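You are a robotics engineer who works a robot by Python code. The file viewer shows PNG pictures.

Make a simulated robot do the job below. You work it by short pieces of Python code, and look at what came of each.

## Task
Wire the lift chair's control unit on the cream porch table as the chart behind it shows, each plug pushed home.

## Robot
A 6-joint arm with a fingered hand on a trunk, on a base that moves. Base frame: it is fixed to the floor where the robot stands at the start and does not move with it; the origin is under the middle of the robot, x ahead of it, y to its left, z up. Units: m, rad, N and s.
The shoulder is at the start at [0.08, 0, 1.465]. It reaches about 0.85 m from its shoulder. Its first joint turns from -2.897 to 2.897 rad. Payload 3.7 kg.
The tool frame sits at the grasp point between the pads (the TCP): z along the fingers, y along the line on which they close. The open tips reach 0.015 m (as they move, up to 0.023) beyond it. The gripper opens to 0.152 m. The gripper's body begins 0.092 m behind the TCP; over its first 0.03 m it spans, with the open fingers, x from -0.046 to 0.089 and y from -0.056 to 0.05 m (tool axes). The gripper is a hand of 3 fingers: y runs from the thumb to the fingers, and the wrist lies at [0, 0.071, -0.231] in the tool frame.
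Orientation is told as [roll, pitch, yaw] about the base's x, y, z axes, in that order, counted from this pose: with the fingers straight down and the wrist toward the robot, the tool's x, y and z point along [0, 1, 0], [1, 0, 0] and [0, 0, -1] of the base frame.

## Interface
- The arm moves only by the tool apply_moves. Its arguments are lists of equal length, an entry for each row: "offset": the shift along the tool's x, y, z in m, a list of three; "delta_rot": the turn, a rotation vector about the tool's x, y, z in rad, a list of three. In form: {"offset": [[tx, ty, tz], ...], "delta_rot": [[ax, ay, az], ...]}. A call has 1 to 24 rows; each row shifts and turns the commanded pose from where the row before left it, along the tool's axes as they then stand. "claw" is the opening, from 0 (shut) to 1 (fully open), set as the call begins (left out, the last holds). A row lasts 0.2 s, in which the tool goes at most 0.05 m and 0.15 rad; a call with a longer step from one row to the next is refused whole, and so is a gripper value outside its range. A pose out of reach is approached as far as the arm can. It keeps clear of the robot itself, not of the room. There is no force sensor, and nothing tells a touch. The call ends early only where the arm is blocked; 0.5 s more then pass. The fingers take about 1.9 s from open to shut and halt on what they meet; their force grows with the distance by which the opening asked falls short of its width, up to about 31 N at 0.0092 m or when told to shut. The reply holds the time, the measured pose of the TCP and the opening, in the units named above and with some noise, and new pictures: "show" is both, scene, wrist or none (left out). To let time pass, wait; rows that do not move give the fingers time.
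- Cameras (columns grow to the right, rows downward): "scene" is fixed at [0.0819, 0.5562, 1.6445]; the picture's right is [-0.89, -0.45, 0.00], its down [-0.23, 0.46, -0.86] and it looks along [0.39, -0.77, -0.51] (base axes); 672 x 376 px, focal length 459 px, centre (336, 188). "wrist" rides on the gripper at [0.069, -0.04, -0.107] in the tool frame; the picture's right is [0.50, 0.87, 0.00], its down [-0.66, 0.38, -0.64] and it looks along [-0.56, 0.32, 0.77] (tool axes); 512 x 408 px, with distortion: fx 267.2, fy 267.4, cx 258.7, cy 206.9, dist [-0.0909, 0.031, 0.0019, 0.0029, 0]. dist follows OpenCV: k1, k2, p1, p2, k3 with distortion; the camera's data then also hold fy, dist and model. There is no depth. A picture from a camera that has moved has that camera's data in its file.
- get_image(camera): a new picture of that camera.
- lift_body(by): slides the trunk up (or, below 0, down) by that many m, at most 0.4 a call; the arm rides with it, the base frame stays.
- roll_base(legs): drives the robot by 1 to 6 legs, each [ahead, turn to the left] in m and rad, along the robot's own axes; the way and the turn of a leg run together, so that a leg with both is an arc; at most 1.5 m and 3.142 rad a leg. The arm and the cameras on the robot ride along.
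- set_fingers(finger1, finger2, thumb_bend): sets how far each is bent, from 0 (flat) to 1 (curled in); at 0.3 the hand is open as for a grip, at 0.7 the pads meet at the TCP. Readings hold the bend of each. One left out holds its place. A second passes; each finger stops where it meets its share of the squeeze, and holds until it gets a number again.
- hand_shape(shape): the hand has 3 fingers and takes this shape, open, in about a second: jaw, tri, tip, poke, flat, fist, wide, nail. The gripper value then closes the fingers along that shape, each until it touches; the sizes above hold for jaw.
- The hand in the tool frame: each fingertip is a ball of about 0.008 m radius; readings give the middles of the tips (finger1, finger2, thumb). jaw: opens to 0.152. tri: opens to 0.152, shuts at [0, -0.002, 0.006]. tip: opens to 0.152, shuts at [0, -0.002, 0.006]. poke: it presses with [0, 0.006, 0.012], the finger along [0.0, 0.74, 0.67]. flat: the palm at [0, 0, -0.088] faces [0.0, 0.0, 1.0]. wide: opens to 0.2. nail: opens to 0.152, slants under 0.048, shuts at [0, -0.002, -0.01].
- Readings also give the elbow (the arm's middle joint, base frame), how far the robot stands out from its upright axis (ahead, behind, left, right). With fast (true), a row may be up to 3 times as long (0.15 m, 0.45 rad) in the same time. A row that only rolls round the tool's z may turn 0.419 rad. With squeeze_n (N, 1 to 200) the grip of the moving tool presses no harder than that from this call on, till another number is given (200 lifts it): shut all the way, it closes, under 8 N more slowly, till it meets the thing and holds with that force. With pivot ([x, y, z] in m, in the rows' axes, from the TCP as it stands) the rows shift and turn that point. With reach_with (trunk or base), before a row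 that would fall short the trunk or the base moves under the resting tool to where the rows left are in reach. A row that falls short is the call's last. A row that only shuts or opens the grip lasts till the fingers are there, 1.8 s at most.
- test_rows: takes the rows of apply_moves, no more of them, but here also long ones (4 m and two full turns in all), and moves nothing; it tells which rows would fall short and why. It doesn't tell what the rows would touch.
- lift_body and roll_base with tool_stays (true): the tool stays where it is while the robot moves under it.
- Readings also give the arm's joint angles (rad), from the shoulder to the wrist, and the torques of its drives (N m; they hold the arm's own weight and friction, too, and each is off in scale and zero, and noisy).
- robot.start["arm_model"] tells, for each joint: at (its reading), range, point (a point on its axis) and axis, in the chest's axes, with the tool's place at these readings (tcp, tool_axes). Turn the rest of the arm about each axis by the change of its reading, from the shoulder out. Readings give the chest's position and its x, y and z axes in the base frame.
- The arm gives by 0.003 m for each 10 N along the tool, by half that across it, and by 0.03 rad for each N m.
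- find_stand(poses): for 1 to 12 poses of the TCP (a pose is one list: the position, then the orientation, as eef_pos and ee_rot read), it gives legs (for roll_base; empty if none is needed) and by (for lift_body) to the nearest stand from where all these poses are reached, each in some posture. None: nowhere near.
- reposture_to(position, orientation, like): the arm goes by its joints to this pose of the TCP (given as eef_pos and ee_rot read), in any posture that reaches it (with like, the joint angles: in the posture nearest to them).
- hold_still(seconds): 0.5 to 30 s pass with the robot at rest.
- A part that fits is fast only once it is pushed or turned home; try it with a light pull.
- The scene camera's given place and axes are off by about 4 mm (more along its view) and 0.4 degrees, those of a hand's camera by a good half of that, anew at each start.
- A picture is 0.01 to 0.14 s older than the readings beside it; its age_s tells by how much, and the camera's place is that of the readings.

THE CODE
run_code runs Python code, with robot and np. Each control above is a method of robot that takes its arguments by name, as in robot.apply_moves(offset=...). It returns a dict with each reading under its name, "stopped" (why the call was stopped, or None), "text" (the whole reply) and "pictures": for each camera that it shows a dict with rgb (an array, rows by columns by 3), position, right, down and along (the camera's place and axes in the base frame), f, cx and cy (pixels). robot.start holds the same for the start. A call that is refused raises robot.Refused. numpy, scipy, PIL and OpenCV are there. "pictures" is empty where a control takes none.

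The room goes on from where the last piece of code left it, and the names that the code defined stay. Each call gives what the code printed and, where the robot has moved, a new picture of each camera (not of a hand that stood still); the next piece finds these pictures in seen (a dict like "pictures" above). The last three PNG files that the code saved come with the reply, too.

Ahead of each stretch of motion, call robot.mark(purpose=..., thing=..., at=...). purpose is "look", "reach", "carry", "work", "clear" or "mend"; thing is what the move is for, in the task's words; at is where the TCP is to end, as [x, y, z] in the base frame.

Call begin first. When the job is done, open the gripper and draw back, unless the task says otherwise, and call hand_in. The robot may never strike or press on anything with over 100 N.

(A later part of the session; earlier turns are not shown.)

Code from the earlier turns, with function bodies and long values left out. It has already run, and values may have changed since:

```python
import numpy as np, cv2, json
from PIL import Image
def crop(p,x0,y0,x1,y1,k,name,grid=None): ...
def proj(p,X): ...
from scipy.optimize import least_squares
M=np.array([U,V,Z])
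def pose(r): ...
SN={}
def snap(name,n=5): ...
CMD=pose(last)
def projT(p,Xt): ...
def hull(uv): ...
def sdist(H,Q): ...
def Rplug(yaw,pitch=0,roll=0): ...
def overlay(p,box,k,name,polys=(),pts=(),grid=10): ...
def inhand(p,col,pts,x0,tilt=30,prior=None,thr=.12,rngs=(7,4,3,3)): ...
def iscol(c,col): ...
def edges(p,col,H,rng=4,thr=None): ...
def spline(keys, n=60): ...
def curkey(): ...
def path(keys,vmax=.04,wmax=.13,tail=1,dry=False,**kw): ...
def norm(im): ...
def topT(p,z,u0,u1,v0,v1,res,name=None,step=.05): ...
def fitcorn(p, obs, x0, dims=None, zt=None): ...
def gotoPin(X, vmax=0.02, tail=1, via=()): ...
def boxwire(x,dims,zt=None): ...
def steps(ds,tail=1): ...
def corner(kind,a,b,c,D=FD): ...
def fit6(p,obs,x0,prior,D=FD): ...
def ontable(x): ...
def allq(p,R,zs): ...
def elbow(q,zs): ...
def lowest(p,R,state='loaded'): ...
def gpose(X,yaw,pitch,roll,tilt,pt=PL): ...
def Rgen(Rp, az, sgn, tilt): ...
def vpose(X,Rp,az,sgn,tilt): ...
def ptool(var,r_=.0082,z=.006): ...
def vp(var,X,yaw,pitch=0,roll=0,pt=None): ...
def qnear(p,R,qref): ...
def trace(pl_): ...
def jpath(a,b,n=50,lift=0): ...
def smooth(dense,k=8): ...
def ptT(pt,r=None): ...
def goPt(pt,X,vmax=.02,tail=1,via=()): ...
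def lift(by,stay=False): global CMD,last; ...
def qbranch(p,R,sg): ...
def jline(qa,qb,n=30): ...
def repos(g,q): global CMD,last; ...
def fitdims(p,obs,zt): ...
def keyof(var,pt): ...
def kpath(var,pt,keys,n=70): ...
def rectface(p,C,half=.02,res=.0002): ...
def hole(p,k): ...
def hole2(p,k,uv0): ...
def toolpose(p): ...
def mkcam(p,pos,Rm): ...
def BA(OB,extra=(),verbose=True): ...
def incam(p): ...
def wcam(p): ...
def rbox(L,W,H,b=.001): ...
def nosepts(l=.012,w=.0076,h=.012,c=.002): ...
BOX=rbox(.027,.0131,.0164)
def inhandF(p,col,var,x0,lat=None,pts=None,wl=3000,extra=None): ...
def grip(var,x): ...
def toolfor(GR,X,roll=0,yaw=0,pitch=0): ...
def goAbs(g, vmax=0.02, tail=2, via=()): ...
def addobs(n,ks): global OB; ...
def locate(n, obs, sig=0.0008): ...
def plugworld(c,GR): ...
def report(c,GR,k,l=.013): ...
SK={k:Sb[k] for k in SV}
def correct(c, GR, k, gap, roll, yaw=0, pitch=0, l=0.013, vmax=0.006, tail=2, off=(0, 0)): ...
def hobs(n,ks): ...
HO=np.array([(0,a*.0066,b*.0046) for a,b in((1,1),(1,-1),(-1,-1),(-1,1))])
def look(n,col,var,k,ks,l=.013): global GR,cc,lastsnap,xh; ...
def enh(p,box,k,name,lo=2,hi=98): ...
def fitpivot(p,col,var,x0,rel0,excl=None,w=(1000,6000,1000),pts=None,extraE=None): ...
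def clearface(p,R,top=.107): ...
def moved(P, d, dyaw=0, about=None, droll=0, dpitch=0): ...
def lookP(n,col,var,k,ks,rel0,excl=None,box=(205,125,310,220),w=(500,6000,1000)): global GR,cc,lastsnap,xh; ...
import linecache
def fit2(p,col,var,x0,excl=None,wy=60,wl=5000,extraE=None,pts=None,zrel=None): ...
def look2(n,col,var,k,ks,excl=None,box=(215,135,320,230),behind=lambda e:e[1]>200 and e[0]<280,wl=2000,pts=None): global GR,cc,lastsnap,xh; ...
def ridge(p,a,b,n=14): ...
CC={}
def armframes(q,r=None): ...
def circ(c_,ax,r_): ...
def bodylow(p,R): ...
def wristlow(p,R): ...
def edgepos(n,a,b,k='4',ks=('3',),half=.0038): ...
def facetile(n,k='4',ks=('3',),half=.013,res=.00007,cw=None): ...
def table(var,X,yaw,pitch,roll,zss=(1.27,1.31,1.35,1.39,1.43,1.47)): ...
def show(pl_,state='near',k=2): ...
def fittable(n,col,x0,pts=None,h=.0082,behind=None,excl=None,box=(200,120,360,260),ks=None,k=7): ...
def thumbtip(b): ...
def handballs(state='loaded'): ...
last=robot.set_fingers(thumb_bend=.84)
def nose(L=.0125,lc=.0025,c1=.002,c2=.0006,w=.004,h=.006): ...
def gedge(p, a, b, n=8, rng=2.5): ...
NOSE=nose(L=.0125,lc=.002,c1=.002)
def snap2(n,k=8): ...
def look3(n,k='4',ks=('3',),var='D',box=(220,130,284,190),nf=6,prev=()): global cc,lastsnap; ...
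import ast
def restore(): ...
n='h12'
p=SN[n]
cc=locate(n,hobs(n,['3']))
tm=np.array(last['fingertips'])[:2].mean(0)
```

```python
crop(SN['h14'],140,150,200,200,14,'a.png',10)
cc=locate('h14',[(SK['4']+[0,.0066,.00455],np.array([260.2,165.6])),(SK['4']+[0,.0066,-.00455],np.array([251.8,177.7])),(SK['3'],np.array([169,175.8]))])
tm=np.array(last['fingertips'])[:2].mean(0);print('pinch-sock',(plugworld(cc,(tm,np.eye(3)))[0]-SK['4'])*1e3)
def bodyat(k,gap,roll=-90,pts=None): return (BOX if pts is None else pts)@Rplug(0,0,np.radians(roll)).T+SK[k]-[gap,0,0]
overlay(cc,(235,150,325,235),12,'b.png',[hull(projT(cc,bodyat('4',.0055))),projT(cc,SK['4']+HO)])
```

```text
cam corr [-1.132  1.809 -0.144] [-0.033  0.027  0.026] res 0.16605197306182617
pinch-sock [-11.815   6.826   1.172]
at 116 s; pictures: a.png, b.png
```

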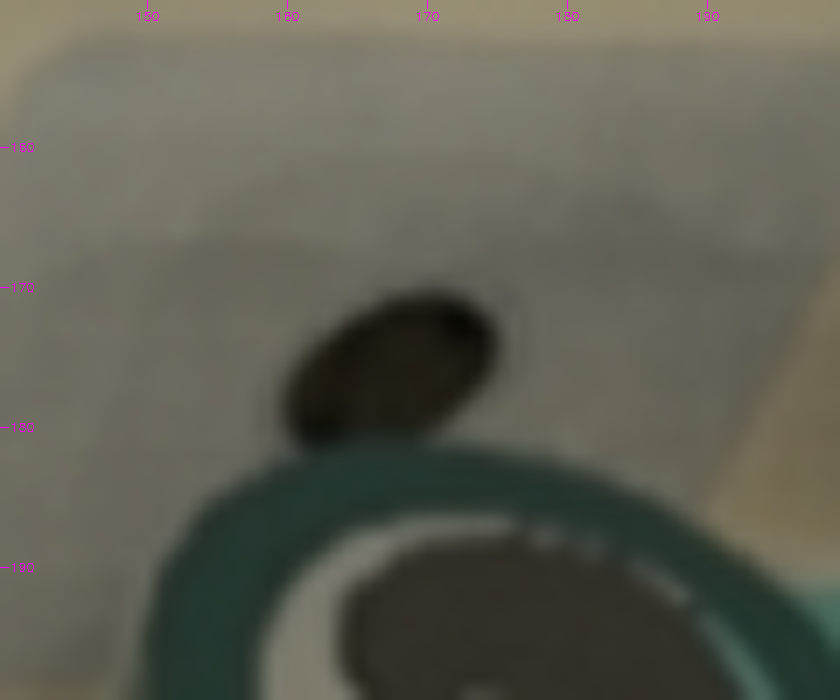

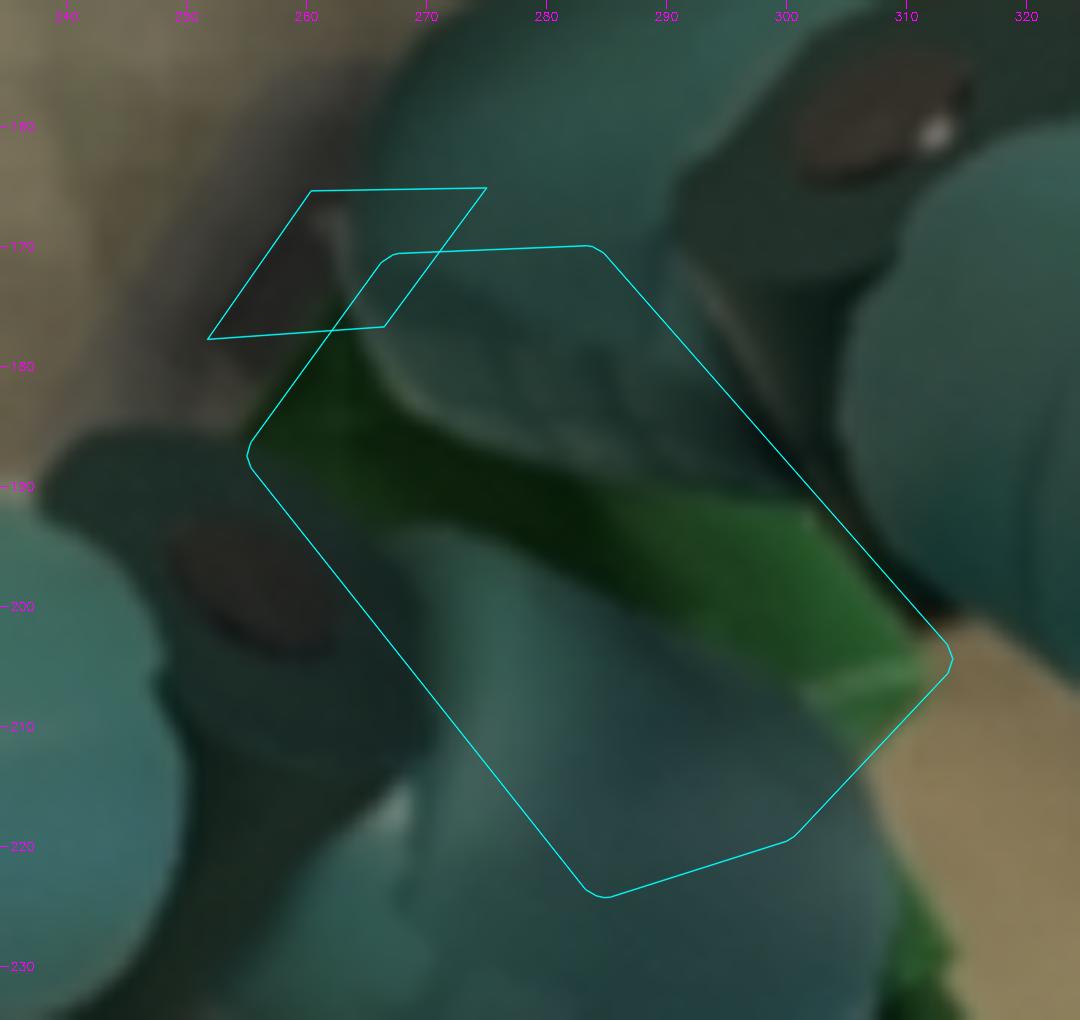

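```python
cc=locate('h14',[(SK['4']+[0,.0066,.00455],np.array([260.2,165.6])),(SK['4']+[0,.0066,-.00455],np.array([251.8,177.7])),(SK['3'],np.array([167.3,176.3]))])
PR=np.array([0,.0065,.007]);cur=plugworld(cc,(PR,np.eye(3)))[0];print((cur-SK['4'])*1e3)
d=SK['4']+[-.0405,.0003,.0003]-cur+M@(pose(last)[0]-CMD[0])*[1,0,0];print(d*1e3)
robot.mark(purpose='reach',thing='rear of the green lead plug in socket 4',at=(CMD[0]+M.T@d).tolist())
steps([[-.002,0,0]],tail=0)
last=robot.set_fingers(finger1=.625,finger2=.645);print(last['bend'],last['fingertips'])
d[0]+=.002
steps([d*[.2,0,0],d*[.35,.2,.3],d*[.3,.4,.4],d*[.15,.4,.3]],tail=2)
look3('h15',nf=4,box=(215,125,279,185))
```

```text
cam corr [-0.304  0.411 -0.756] [0.026 0.009 0.007] res 0.14195951126973227
[-11.432   5.771   0.139]
[-31.279  -5.471   0.161]
t 116.2 err mm(uvz) [-0.3 -0.4 -0.4] rot deg [-0.07  0.17  0.  ] q [-0.691, -0.065, 0.0, 1.136, 0.419, 0.531, 1.19]
[0.62, 0.65, 0.88] [[0.0187, 0.0111, 0.0078], [-0.0131, 0.0084, 0.01], [0.0001, 0.0163, -0.0196]]
t 119.6 err mm(uvz) [ 1.1 -0.  -1.2] rot deg [-0.19  0.12  0.  ] q [-0.684, -0.145, 0.0, 1.218, 0.405, 0.531, 1.203]
[0.62, 0.65, 0.87] [[0.0193, 0.0112, 0.0069], [-0.013, 0.0071, 0.0091], [0.0, 0.0177, -0.0191]] [-0.55, 5.04, -1.83, 6.06, -0.69, 1.03, -0.12]
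cam corr [-0.145  0.648 -0.696] [0.019 0.01  0.011] res 0.018400140852520508
pinch-sock [-39.287  -2.486   3.541]
at 120 s; pictures: scene, wrist, a.png, b.png, c.png
```

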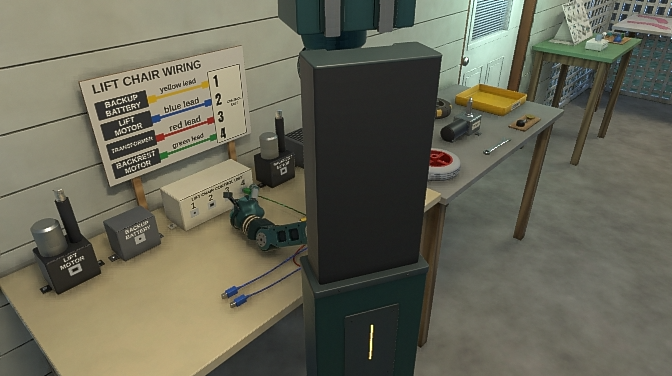

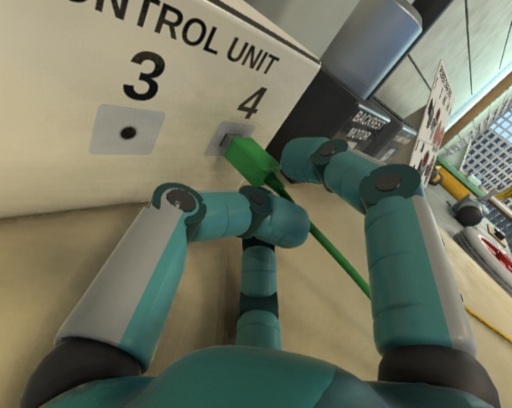

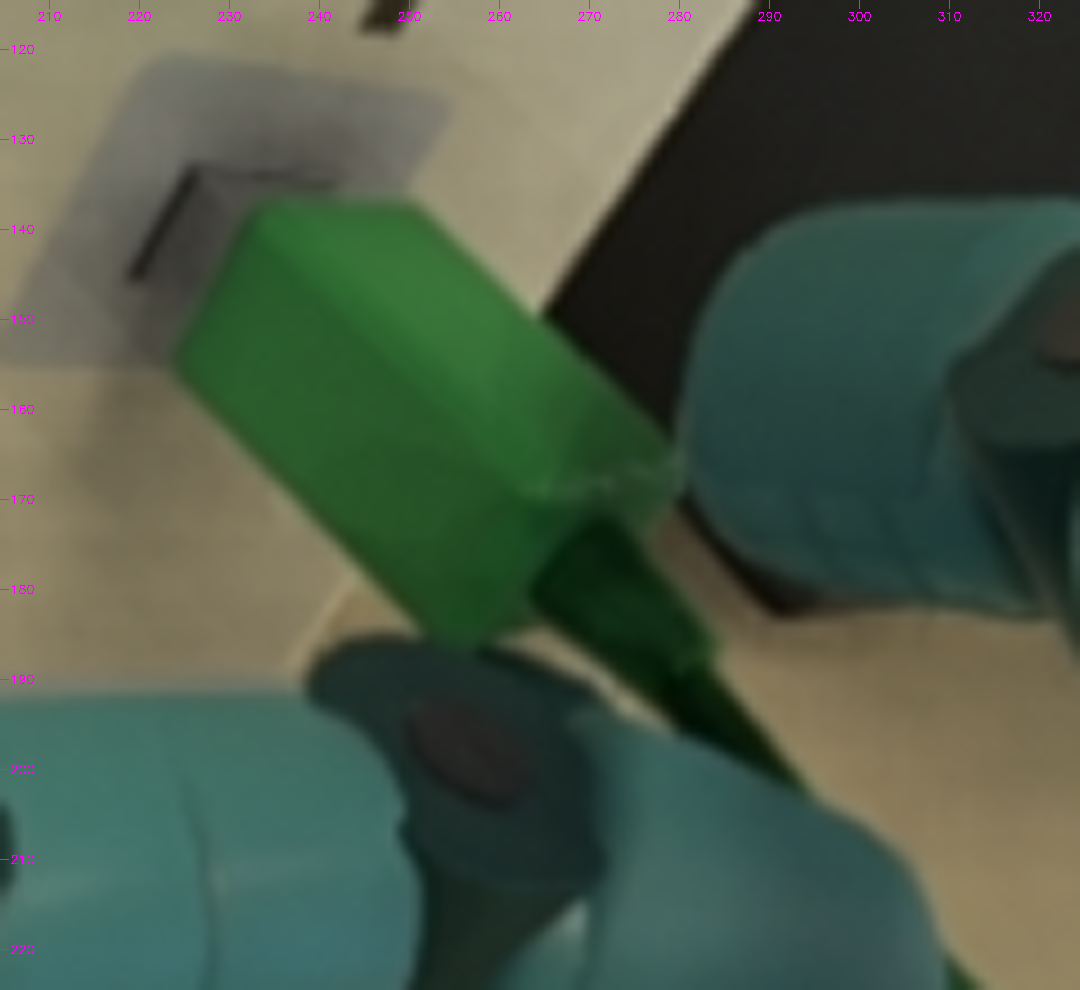

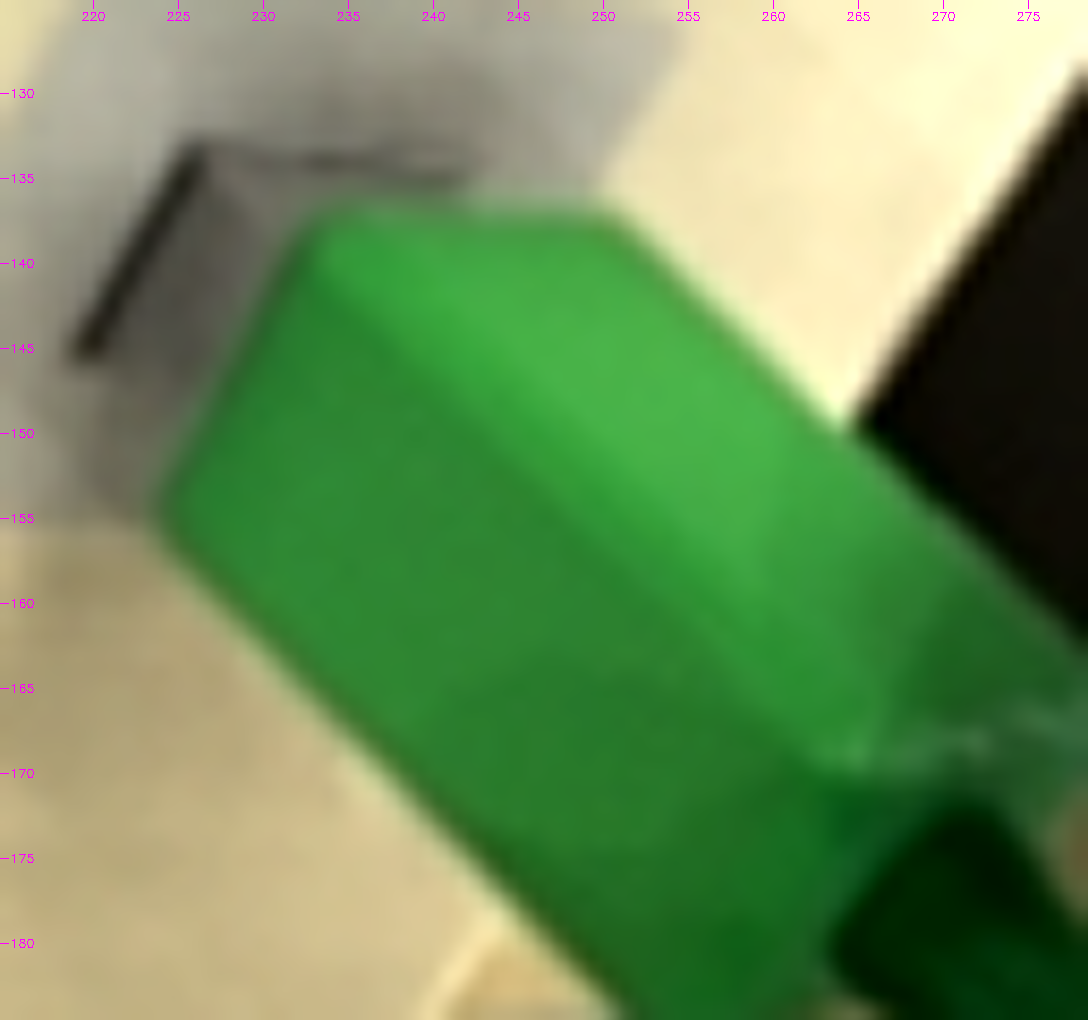

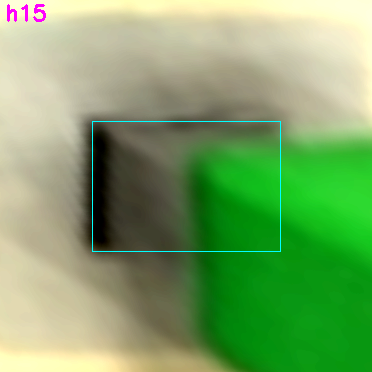

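```python
def fitsock(n,col,k,cw,gap0=.005,roll=-90,pts=None,excl=None,behind=None,box=(205,115,325,225),free=True):
    pts=BOX if pts is None else pts;c=dict(cw);c['behind']=behind or (lambda e:False)
    def Rp(x): return Rplug(x[1],x[2],np.radians(roll)+x[3])
    md=lambda x,pp=pts:((pp-[x[0],0,0])@Rp(x).T+SK[k]+[0,x[4],x[5]])@M
    x=np.array([gap0,0,0,0,0,0.])
    for rng in(6,4,3,3):
        E=edges(c,col,hull(proj(c,md(x))),rng)
        if excl: E=np.array([e for e in E if not excl(e)])
        o=least_squares(lambda x:np.r_[sdist(hull(proj(c,md(x))),E),x[1:4]*10,x[4:]*2500],x,loss='soft_l1',f_scale=.5,x_scale='jac');x=o.x
    L_=-pts[:,0].min();rear=Rp(x)@[-x[0]-L_,0,0]+[0,x[4],x[5]]
    print('gap mm',round(x[0]*1e3,1),'ypr',np.round(np.degrees(x[1:4]),1),'off',np.round(x[4:]*1e3,1),len(E),round(np.median(np.abs(o.fun)),2),'rear',np.round(rear*1e3,1))
    overlay(c,box,9,'a.png',[hull(proj(c,md(x)))],list(E));return x,rear,Rp(x)
xs,rear,Rps=fitsock('h15','g','4',cc,behind=lambda e:e[1]<162 and e[0]<279,excl=lambda e:e[0]>260 and e[1]>172)
for t in last['fingertips']: print((plugworld(cc,(np.array(t),np.eye(3)))[0]-SK['4'])*1e3)
print((plugworld(cc,(PR,np.eye(3)))[0]-SK['4'])*1e3,(rear+Rps@[-.0075,0,0])*1e3)
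```

```text
gap mm 5.6 ypr [ 5.1 -3.4 -0.7] off [-0.1  0.1] 96 0.1 rear [-32.5  -2.9   2. ]
[-41.375  -3.036  19.715]
[-37.198  -1.936 -12.632]
[-65.286   8.974   0.355]
[-38.302   0.112   0.343] [-39.911  -3.602   2.438]
at 120 s; pictures: a.png
```

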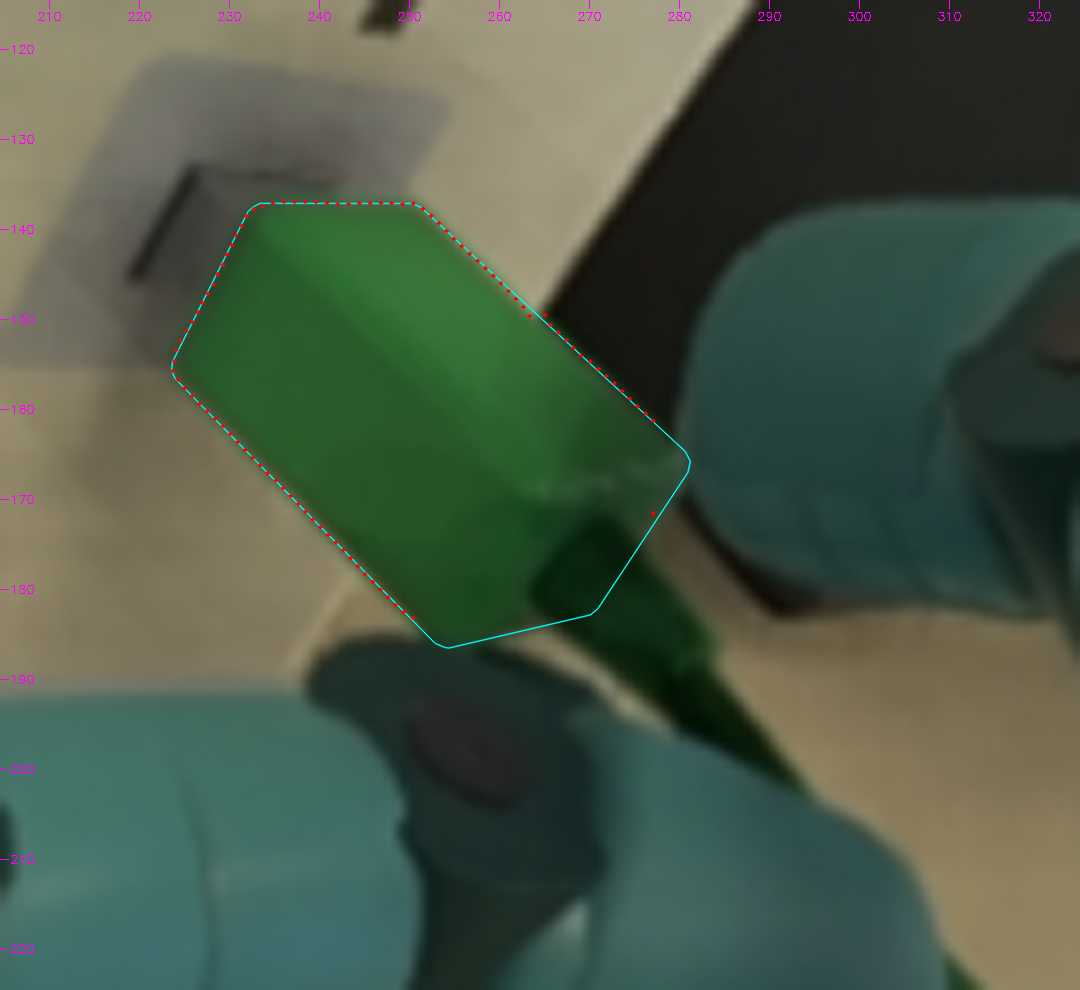

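```python
steps([[-.0018,-.003,.0016]],tail=0)
last=robot.set_fingers(finger1=.685,finger2=.685);print(last['bend'],last['fingertips'])
snap('h16',2)
robot.mark(purpose='work',thing='green lead plug, pressed home in socket 4',at=(CMD[0]+M.T@np.array([.011,.003,-.0016])).tolist())
steps([[.001,.0015,-.0008],[.002,.0015,-.0008],[.003,0,0],[.003,0,0],[.002,0,0]],tail=1)
look3('h17',nf=3,box=(220,130,284,190))
crop(SN['h16'],205,115,325,225,9,'c.png',10)
```

```text
t 120.3 err mm(uvz) [2.5 0.2 4.7] rot deg [-0.29 -0.17  0.01] q [-0.674, -0.157, 0.0, 1.248, 0.393, 0.513, 1.208]
[0.68, 0.69, 0.89] [[0.0104, 0.0059, 0.006], [-0.0114, 0.0062, 0.0043], [0.0005, 0.0167, -0.0186]]
t 123.3 err mm(uvz) [ 0.4  0.5 -0.9] rot deg [-0.14  0.08  0.12] q [-0.681, -0.122, 0.0, 1.196, 0.394, 0.529, 1.21]
[0.66, 0.66, 0.87] [[0.0123, 0.0069, 0.0068], [-0.0125, 0.0066, 0.0064], [0.0002, 0.0168, -0.0199]] [-0.31, 5.09, -1.85, 6.24, -0.75, 0.95, -0.17]
cam corr [-0.294  0.021 -0.388] [ 0.007  0.009 -0.003] res 0.012239254646914333
pinch-sock [-30.873   0.565   0.727]
at 123 s; pictures: scene, wrist, a.png, b.png, c.png
```

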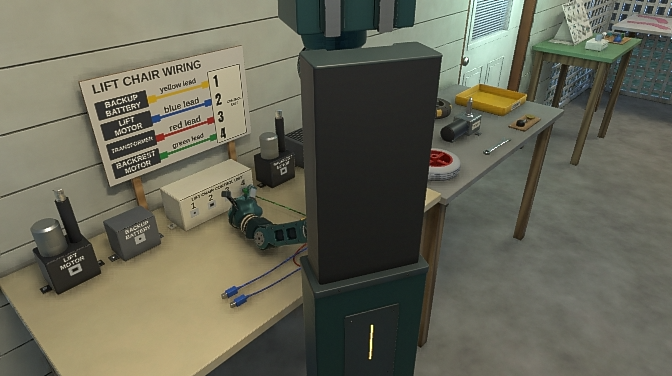

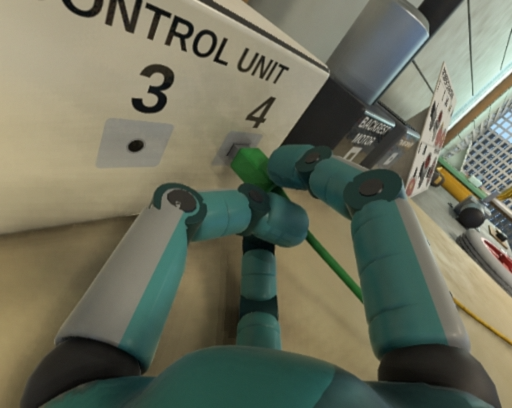

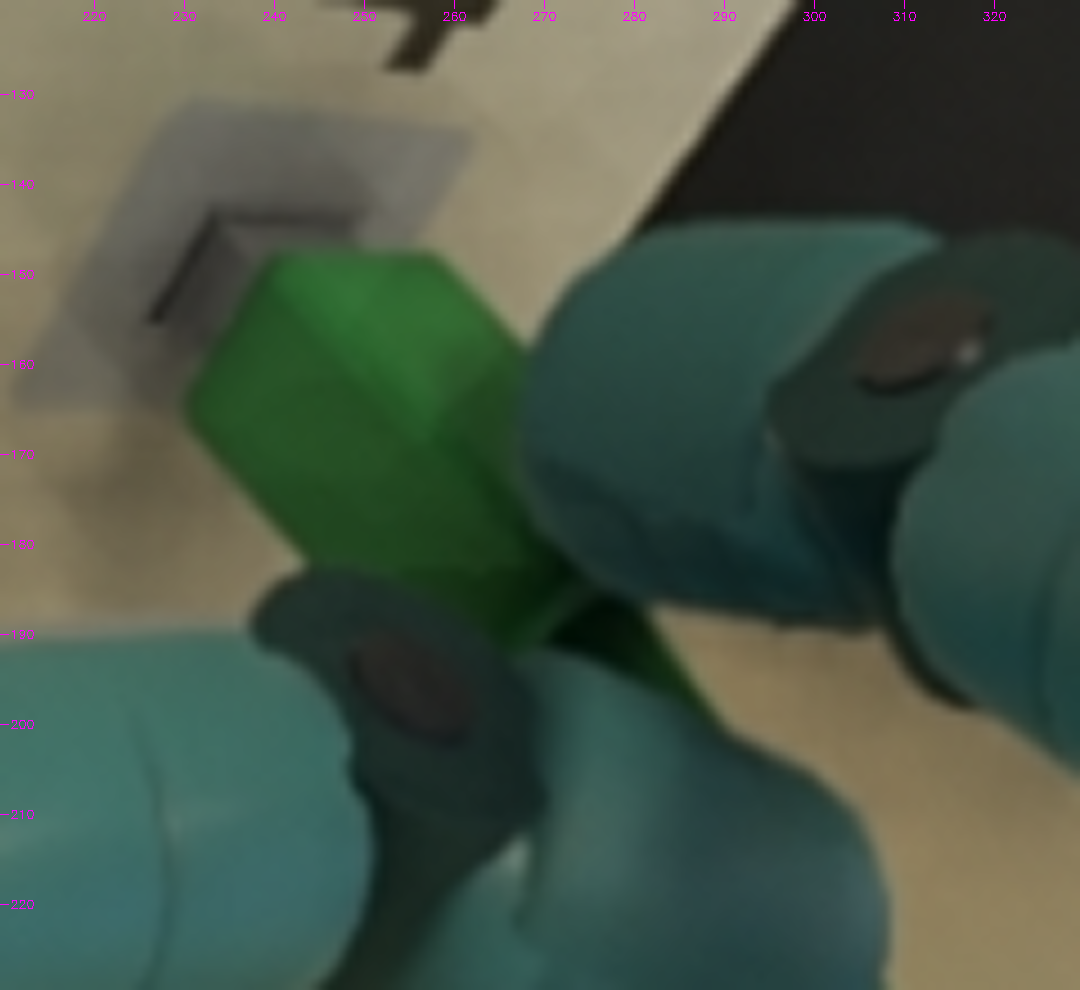

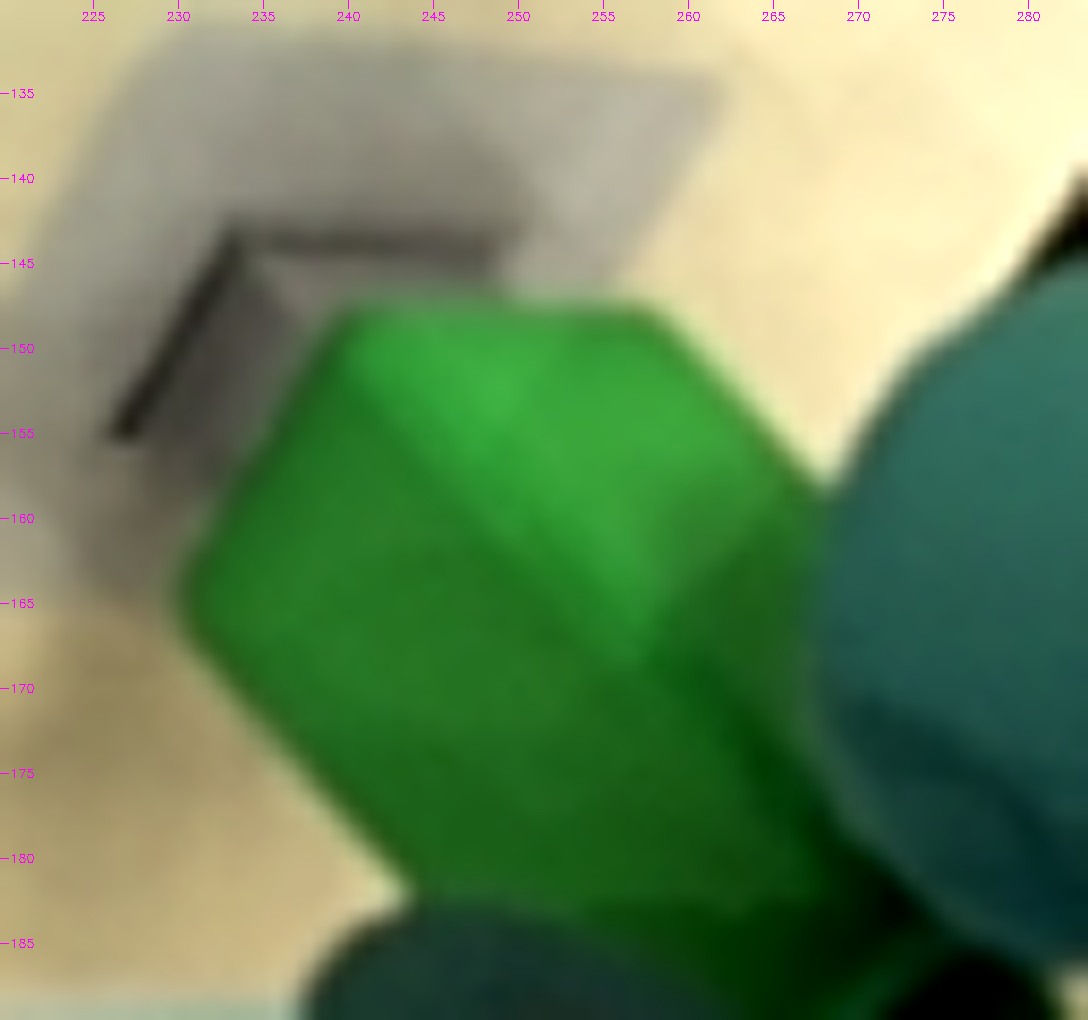

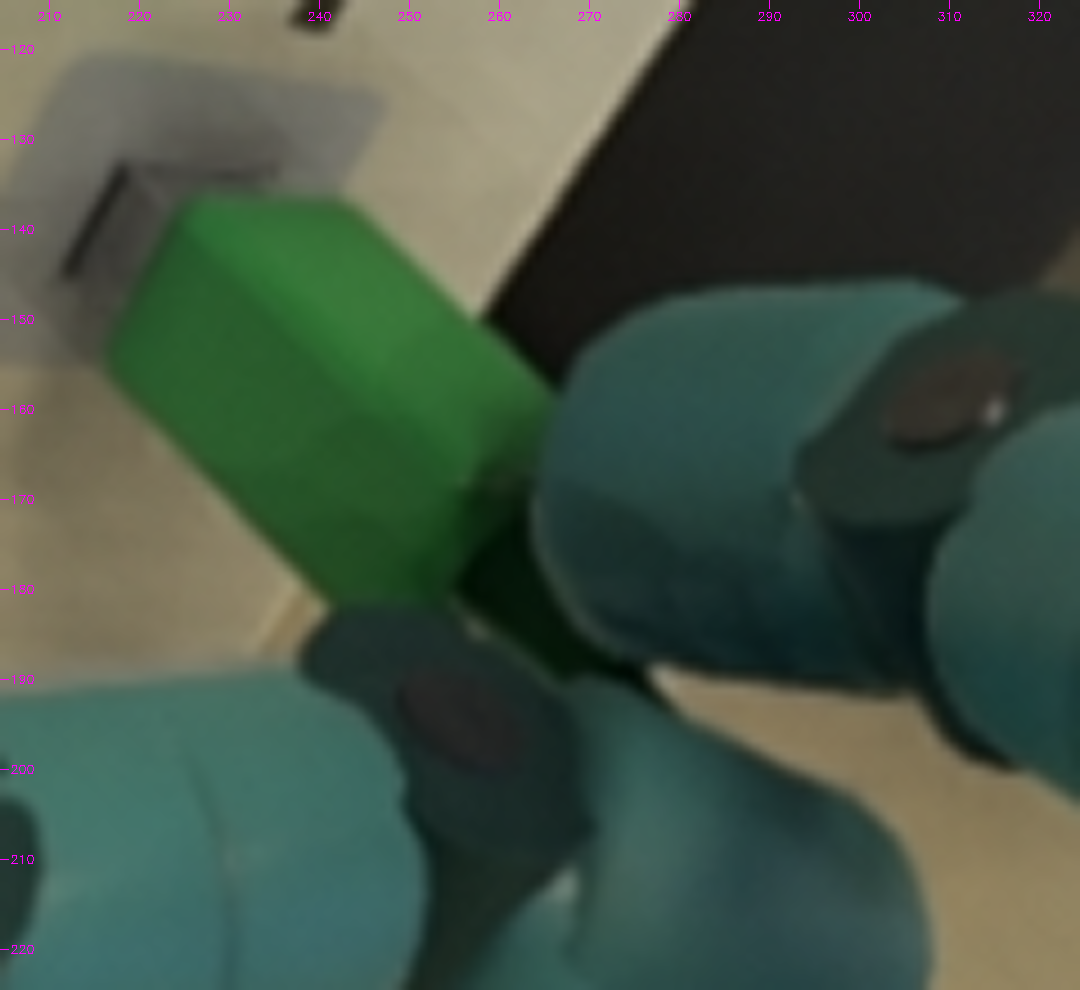

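```python
steps([[-.005,0,0],[-.006,-.001,0]],tail=0)
last=robot.set_fingers(finger1=.73,finger2=.73);print(last['t'],last['bend'],last['fingertips'])
look3('h18',nf=3,box=(210,120,274,180))
for t in last['fingertips']: print((plugworld(cc,(np.array(t),np.eye(3)))[0]-SK['4'])*1e3)
```

```text
t 124.3 err mm(uvz) [-1.3  0.9  1. ] rot deg [-0.19  0.12  0.23] q [-0.684, -0.155, 0.0, 1.229, 0.401, 0.527, 1.204]
125.5 [0.67, 0.66, 0.86] [[0.0116, 0.0064, 0.0067], [-0.0126, 0.0065, 0.0061], [-0.0002, 0.0174, -0.0176]]
[0.67, 0.66, 0.86] [[0.0116, 0.0064, 0.0067], [-0.0126, 0.0065, 0.0061], [-0.0002, 0.0174, -0.0176]] [-0.62, 4.49, -1.92, 6.4, -0.61, 0.96, -0.18]
cam corr [-0.204  0.248 -0.475] [0.011 0.009 0.003] res 0.013233312897369842
pinch-sock [-42.374   0.346   1.284]
[-42.063   0.392  13.384]
[-42.686   0.3   -10.816]
[-67.625   7.983   1.564]
at 126 s; pictures: scene, wrist, a.png, b.png, c.png
```

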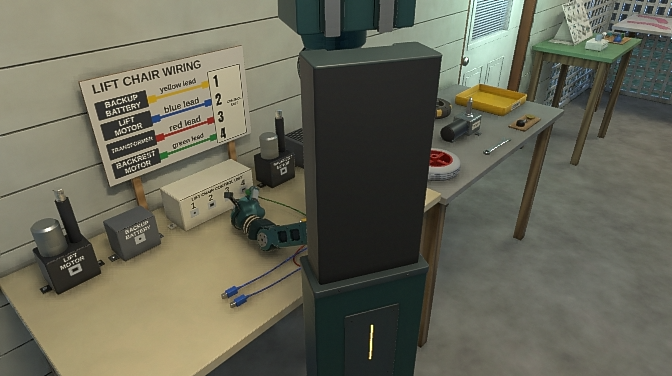

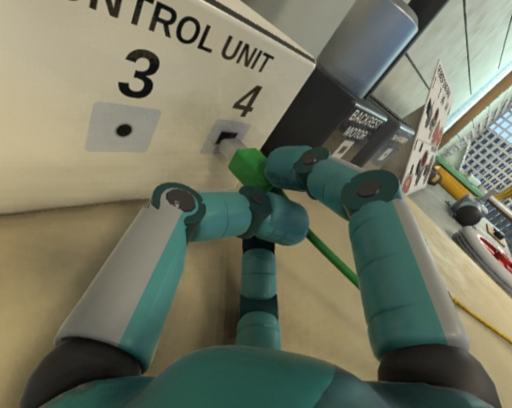

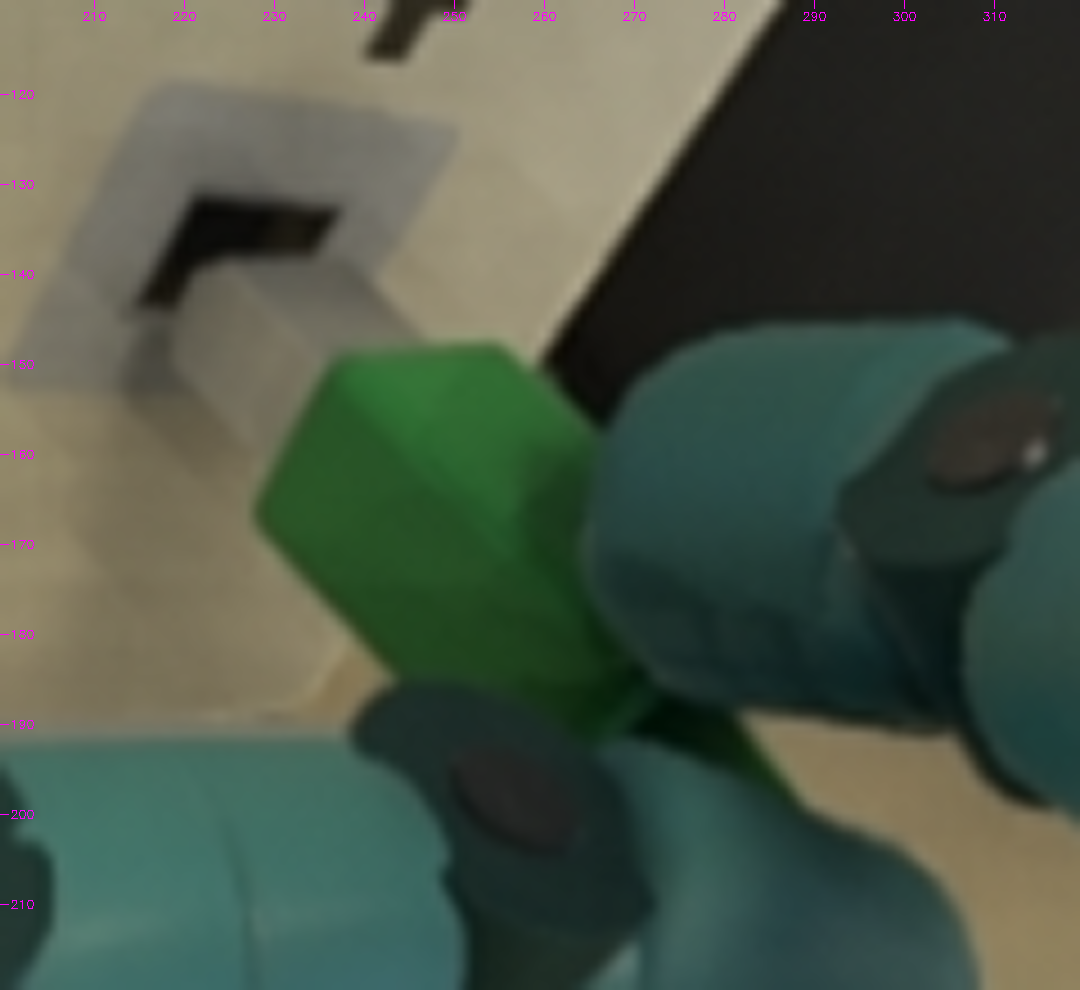

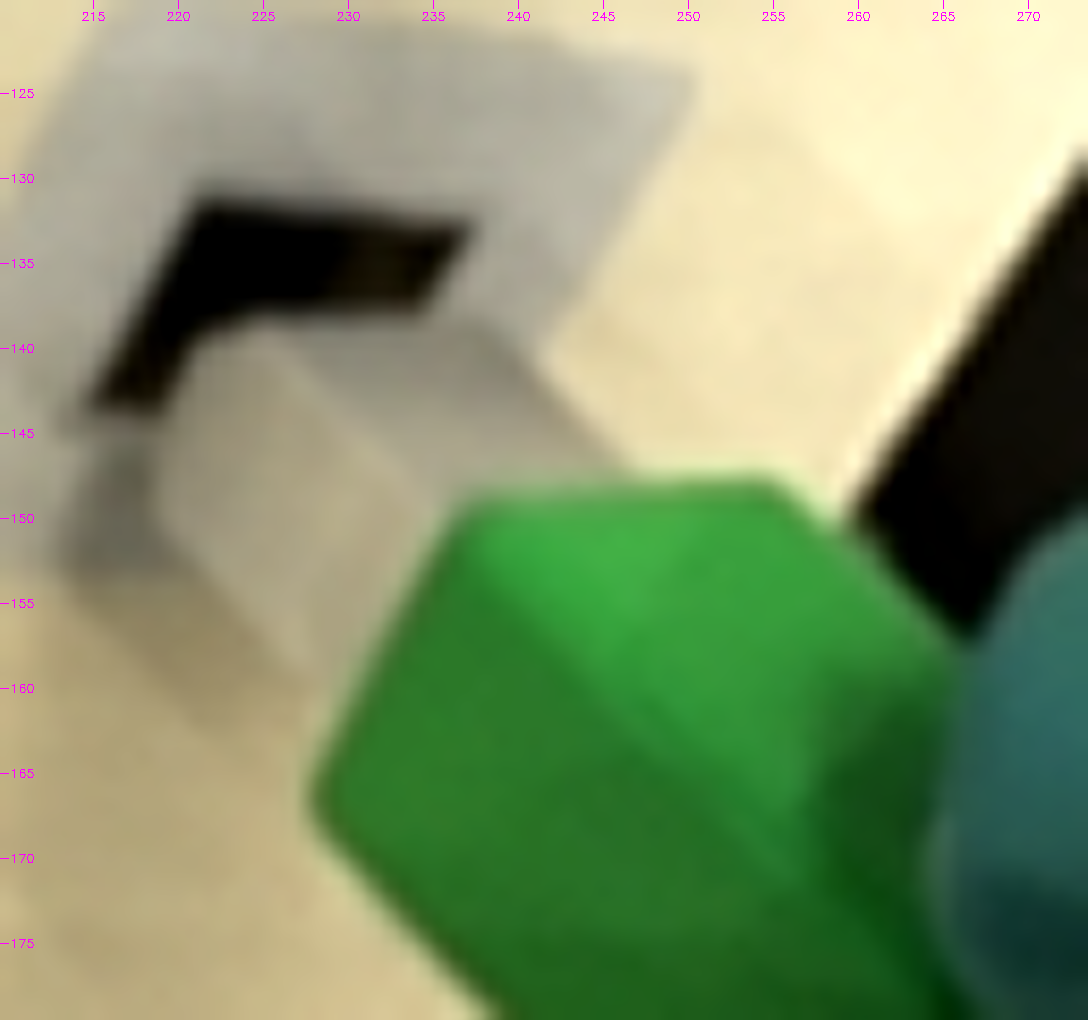

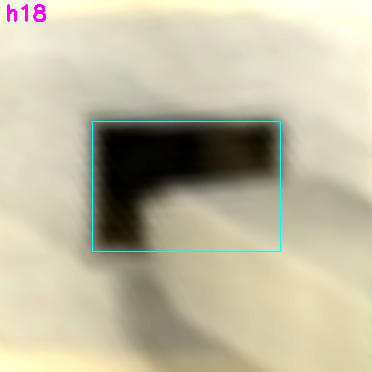

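```python
res={}
for n in('h17','h18'):
    p=SN[n];p['behind']=lambda e:e[1]<159 and e[0]<266
    a=np.radians(-10 if n=='h17' else -6);x0=np.r_[np.array([-.001,0,-.0095])-Rplug(0,a,0)@[-.025,0,.001],0,a,0]
    x_,c,md,E=fit2(p,'g','D',x0,lambda e:e[0]>267 or e[1]>183,wy=20,wl=2000);res[n]=x_
    G_=grip('D',x_);report(CC[n],G_,'4',.0125 if n=='h18' else .0056)
    overlay(c,(210,125,315,220),10,'a.png' if n=='h17' else 'b.png',[hull(proj(c,md(x_))),hull(proj(c,md(x_,NOSE))),projT(CC[n],SK['4']+HO)],list(E))
```

```text
front [ 23.506   0.566 -14.51 ] ypr [ 0.861 -7.063  1.032] 61 cost 0.42 rel [-25.212  -0.057   2.07 ]
front-sock [-5.588  0.071  0.139] tip-sock [-0.001  0.42   0.021] yaw,pitch,roll [  3.576  -1.208 -89.991]
front [ 23.635   0.848 -12.758] ypr [ 1.094 -5.635 -1.49 ] 63 cost 2.78 rel [-25.027   0.092   1.295]
front-sock [-17.334   1.244   0.811] tip-sock [-4.885  2.333  0.5  ] yaw,pitch,roll [  5.003  -1.425 -92.551]
at 126 s; pictures: a.png, b.png
```

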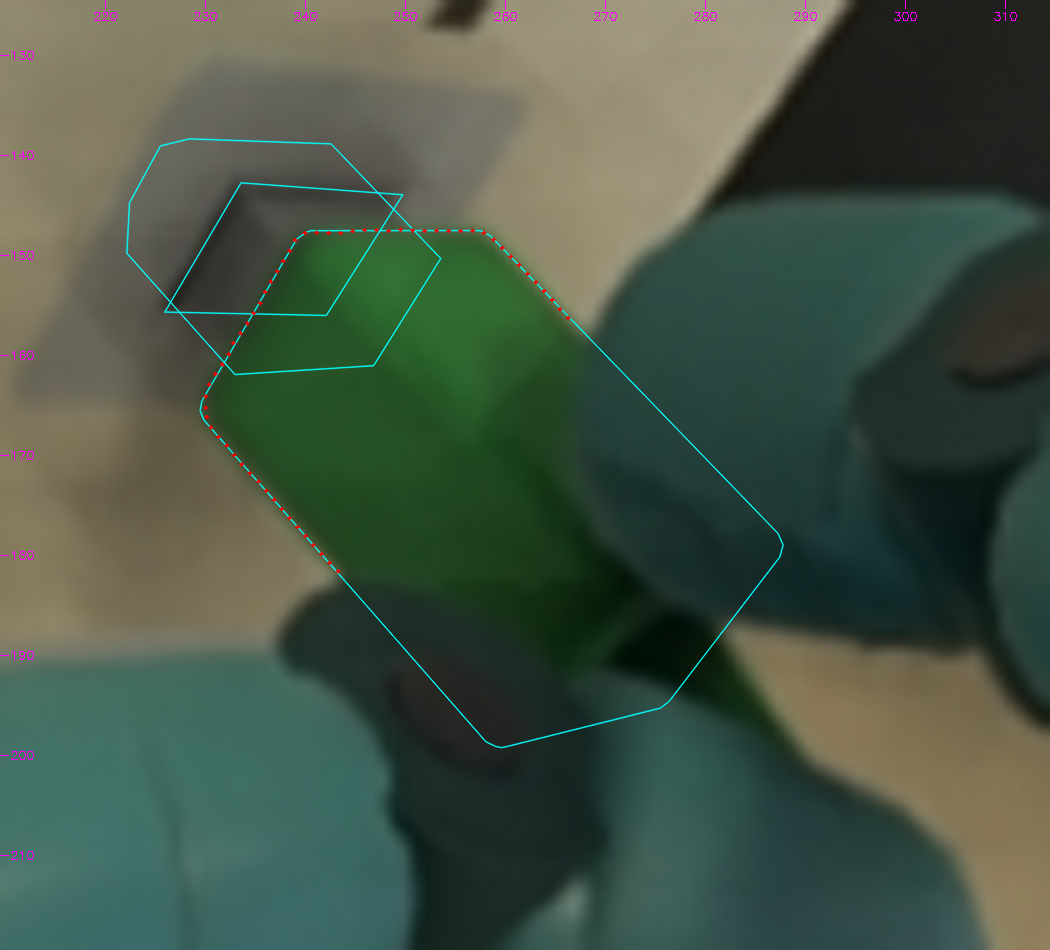

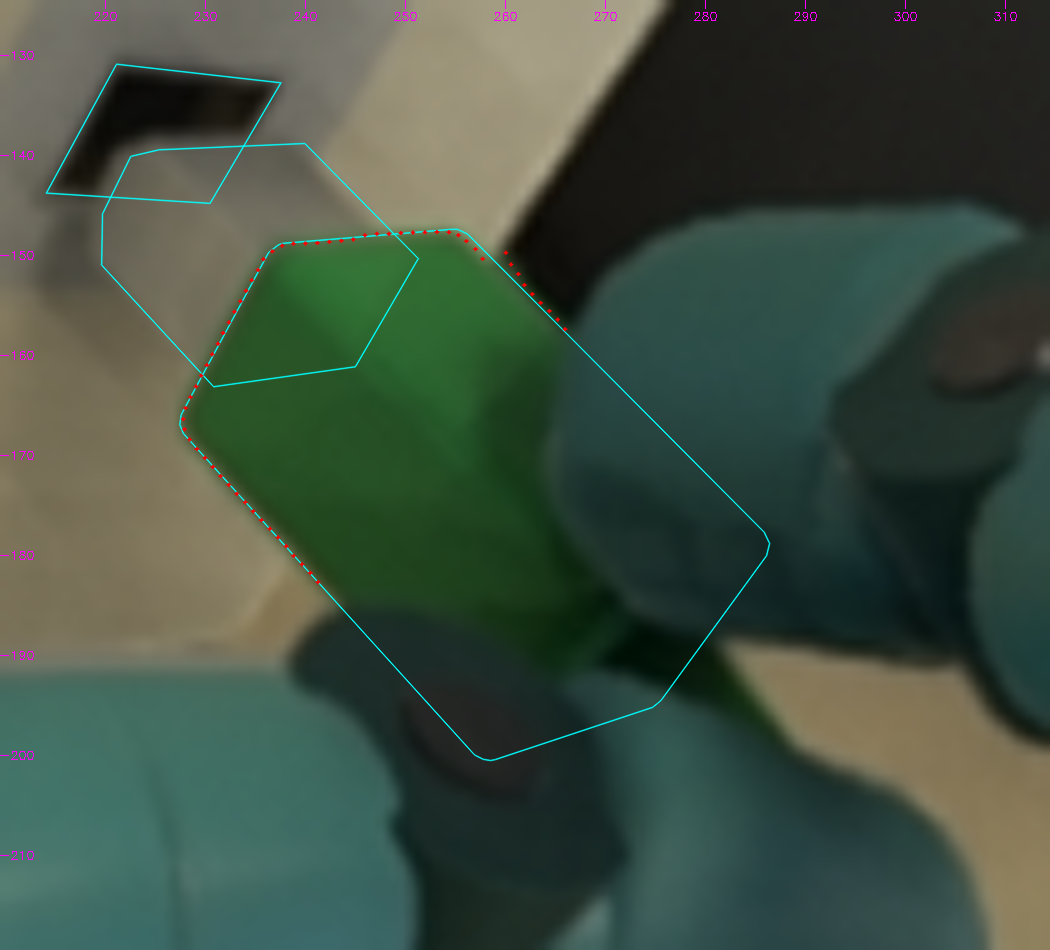

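```python
p=SN['h18'];c=incam(p)
NE=gedge(p,(239,139.3),(245.5,146),5,1.5)+gedge(p,(225,138.3),(233,137.9),4,1.5)+gedge(p,(219.3,143),(220.5,140.5),2,1.2)+gedge(p,(221,153.5),(226,159),4,1.5)
for L_,lc,c1 in[(.0125,.002,.002),(.0133,.002,.0017),(.014,.002,.0017),(.014,.002,.002),(.0145,.002,.002)]:
    NOSE=nose(L=L_,lc=lc,c1=c1,c2=0)
    x_,c,md,E=fit2(p,'g','D',res['h18'],lambda e:e[0]>258.5 or e[1]>183,wy=20,wl=2000,extraE=NE);report(CC['h18'],grip('D',x_),'4',L_)
    print(np.round(sdist(hull(proj(c,md(x_,NOSE))),np.array(NE)),1))
overlay(c,(210,125,280,185),15,'a.png',[hull(proj(c,md(x_))),hull(proj(c,md(x_,NOSE))),projT(CC['h18'],SK['4']+HO)],list(E)+NE)
```

```text
front [ 23.643   0.648 -12.061] ypr [ 0.055 -3.103  1.422] 54 cost 2.36 rel [-24.914  -0.082   1.703]
front-sock [-17.454   1.933   1.   ] tip-sock [-5.063  3.576  0.905] yaw,pitch,roll [  7.553  -0.433 -89.518]
[-0.2 -0.2 -0.2 -0.3 -0.3  0.6  0.7  0.6  0.8 -0.1  0.1 -0.3 -0.2 -0.1 -0.1]
front [ 23.852   1.124 -12.909] ypr [ 1.135 -4.86   0.46 ] 54 cost 1.62 rel [-25.242  -0.115   1.763]
front-sock [-17.094   1.13    0.536] tip-sock [-3.866  2.469  0.192] yaw,pitch,roll [  5.777  -1.48  -90.586]
[-0.2 -0.2 -0.3 -0.3 -0.3  0.2  0.3  0.3  0.4 -0.6 -0.5 -0.3 -0.2 -0.1 -0.1]
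front [ 24.019   1.509 -13.576] ypr [ 2.078 -6.259 -0.31 ] 54 cost 2.02 rel [-25.529  -0.106   1.788]
front-sock [-16.808   0.499   0.16 ] tip-sock [-2.861  1.562 -0.425] yaw,pitch,roll [  4.359  -2.391 -91.495]
[-0.1 -0.2 -0.2 -0.3 -0.3 -0.1  0.  -0.   0.2 -1.1 -1.  -0.3 -0.2 -0.1 -0.1]
front [ 24.019   1.509 -13.576] ypr [ 2.079 -6.259 -0.31 ] 54 cost 2.02 rel [-25.529  -0.106   1.788]
front-sock [-16.808   0.499   0.16 ] tip-sock [-2.861  1.562 -0.425] yaw,pitch,roll [  4.359  -2.391 -91.495]
[-0.1 -0.2 -0.2 -0.3 -0.3 -0.1  0.  -0.   0.2 -1.1 -1.  -0.3 -0.2 -0.1 -0.1]
front [ 24.135   1.793 -14.056] ypr [ 2.737 -7.296 -0.711] 54 cost 2.87 rel [-25.746  -0.106   1.785]
front-sock [-16.606   0.044  -0.117] tip-sock [-2.151  0.879 -0.882] yaw,pitch,roll [  3.307  -3.023 -92.024]
[-0.1 -0.2 -0.2 -0.3 -0.3 -0.3 -0.2 -0.2  0.  -1.3 -1.3 -0.3 -0.2 -0.1 -0.1]
at 126 s; pictures: a.png
```

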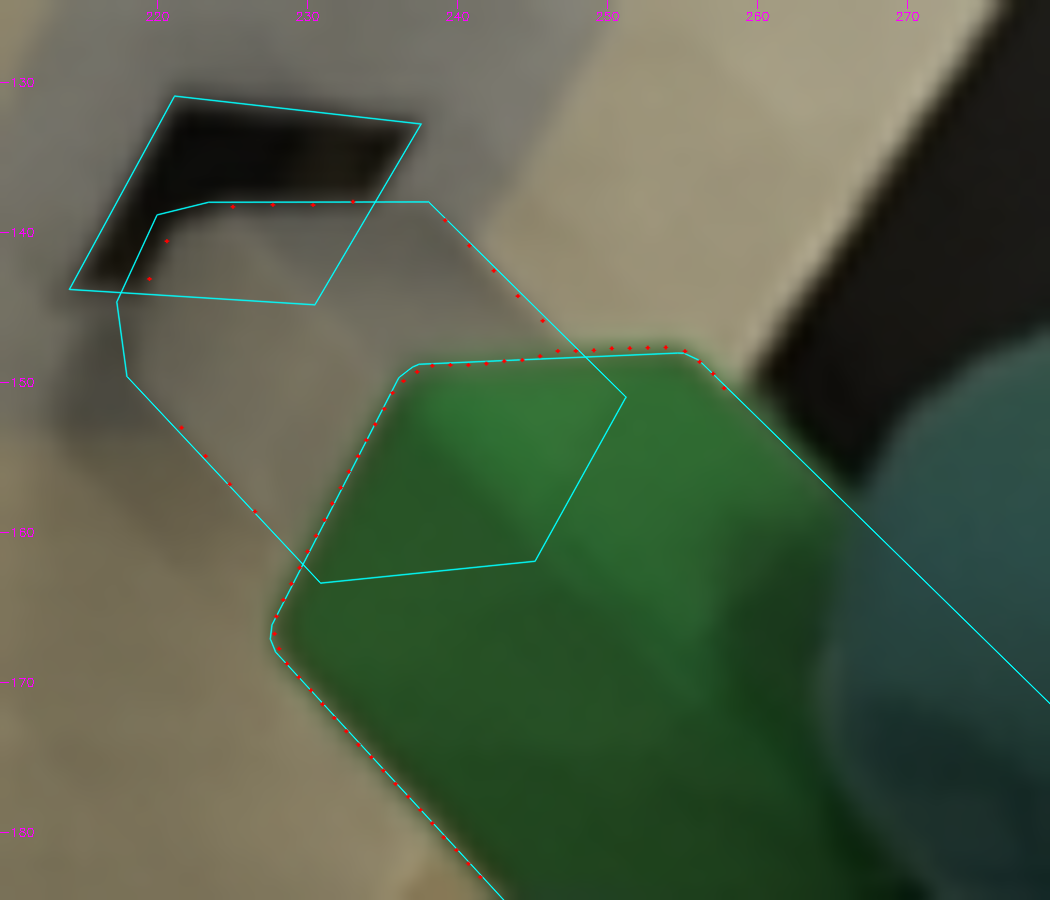

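```python
NOSE=nose(L=.0133,lc=.002,c1=.0017,c2=.0007)
robot.mark(purpose='mend',thing='green lead plug, back into socket 4',at=(CMD[0]+M.T@np.array([.011,-.002,0])).tolist())
steps([[.0015,-.0022,-.0002],[.002,0,0]],tail=2)
look3('h19',nf=4,box=(212,122,276,182),prev=('h11',))
```

```text
t 126.4 err mm(uvz) [-0.2  0.3 -1.1] rot deg [-0.19  0.12  0.12] q [-0.668, -0.143, 0.0, 1.213, 0.372, 0.529, 1.23]
[0.67, 0.66, 0.89] [[0.0116, 0.0064, 0.0067], [-0.0126, 0.0065, 0.0061], [-0.0002, 0.0174, -0.0176]] [-0.54, 4.67, -1.94, 6.62, -0.57, 0.96, -0.21]
cam corr [-0.082  0.071 -0.165] [0.004 0.003 0.001] res 0.004556793112726609
pinch-sock [-37.774  -2.352  -0.572]
at 126 s; pictures: scene, wrist, a.png, b.png, c.png
```

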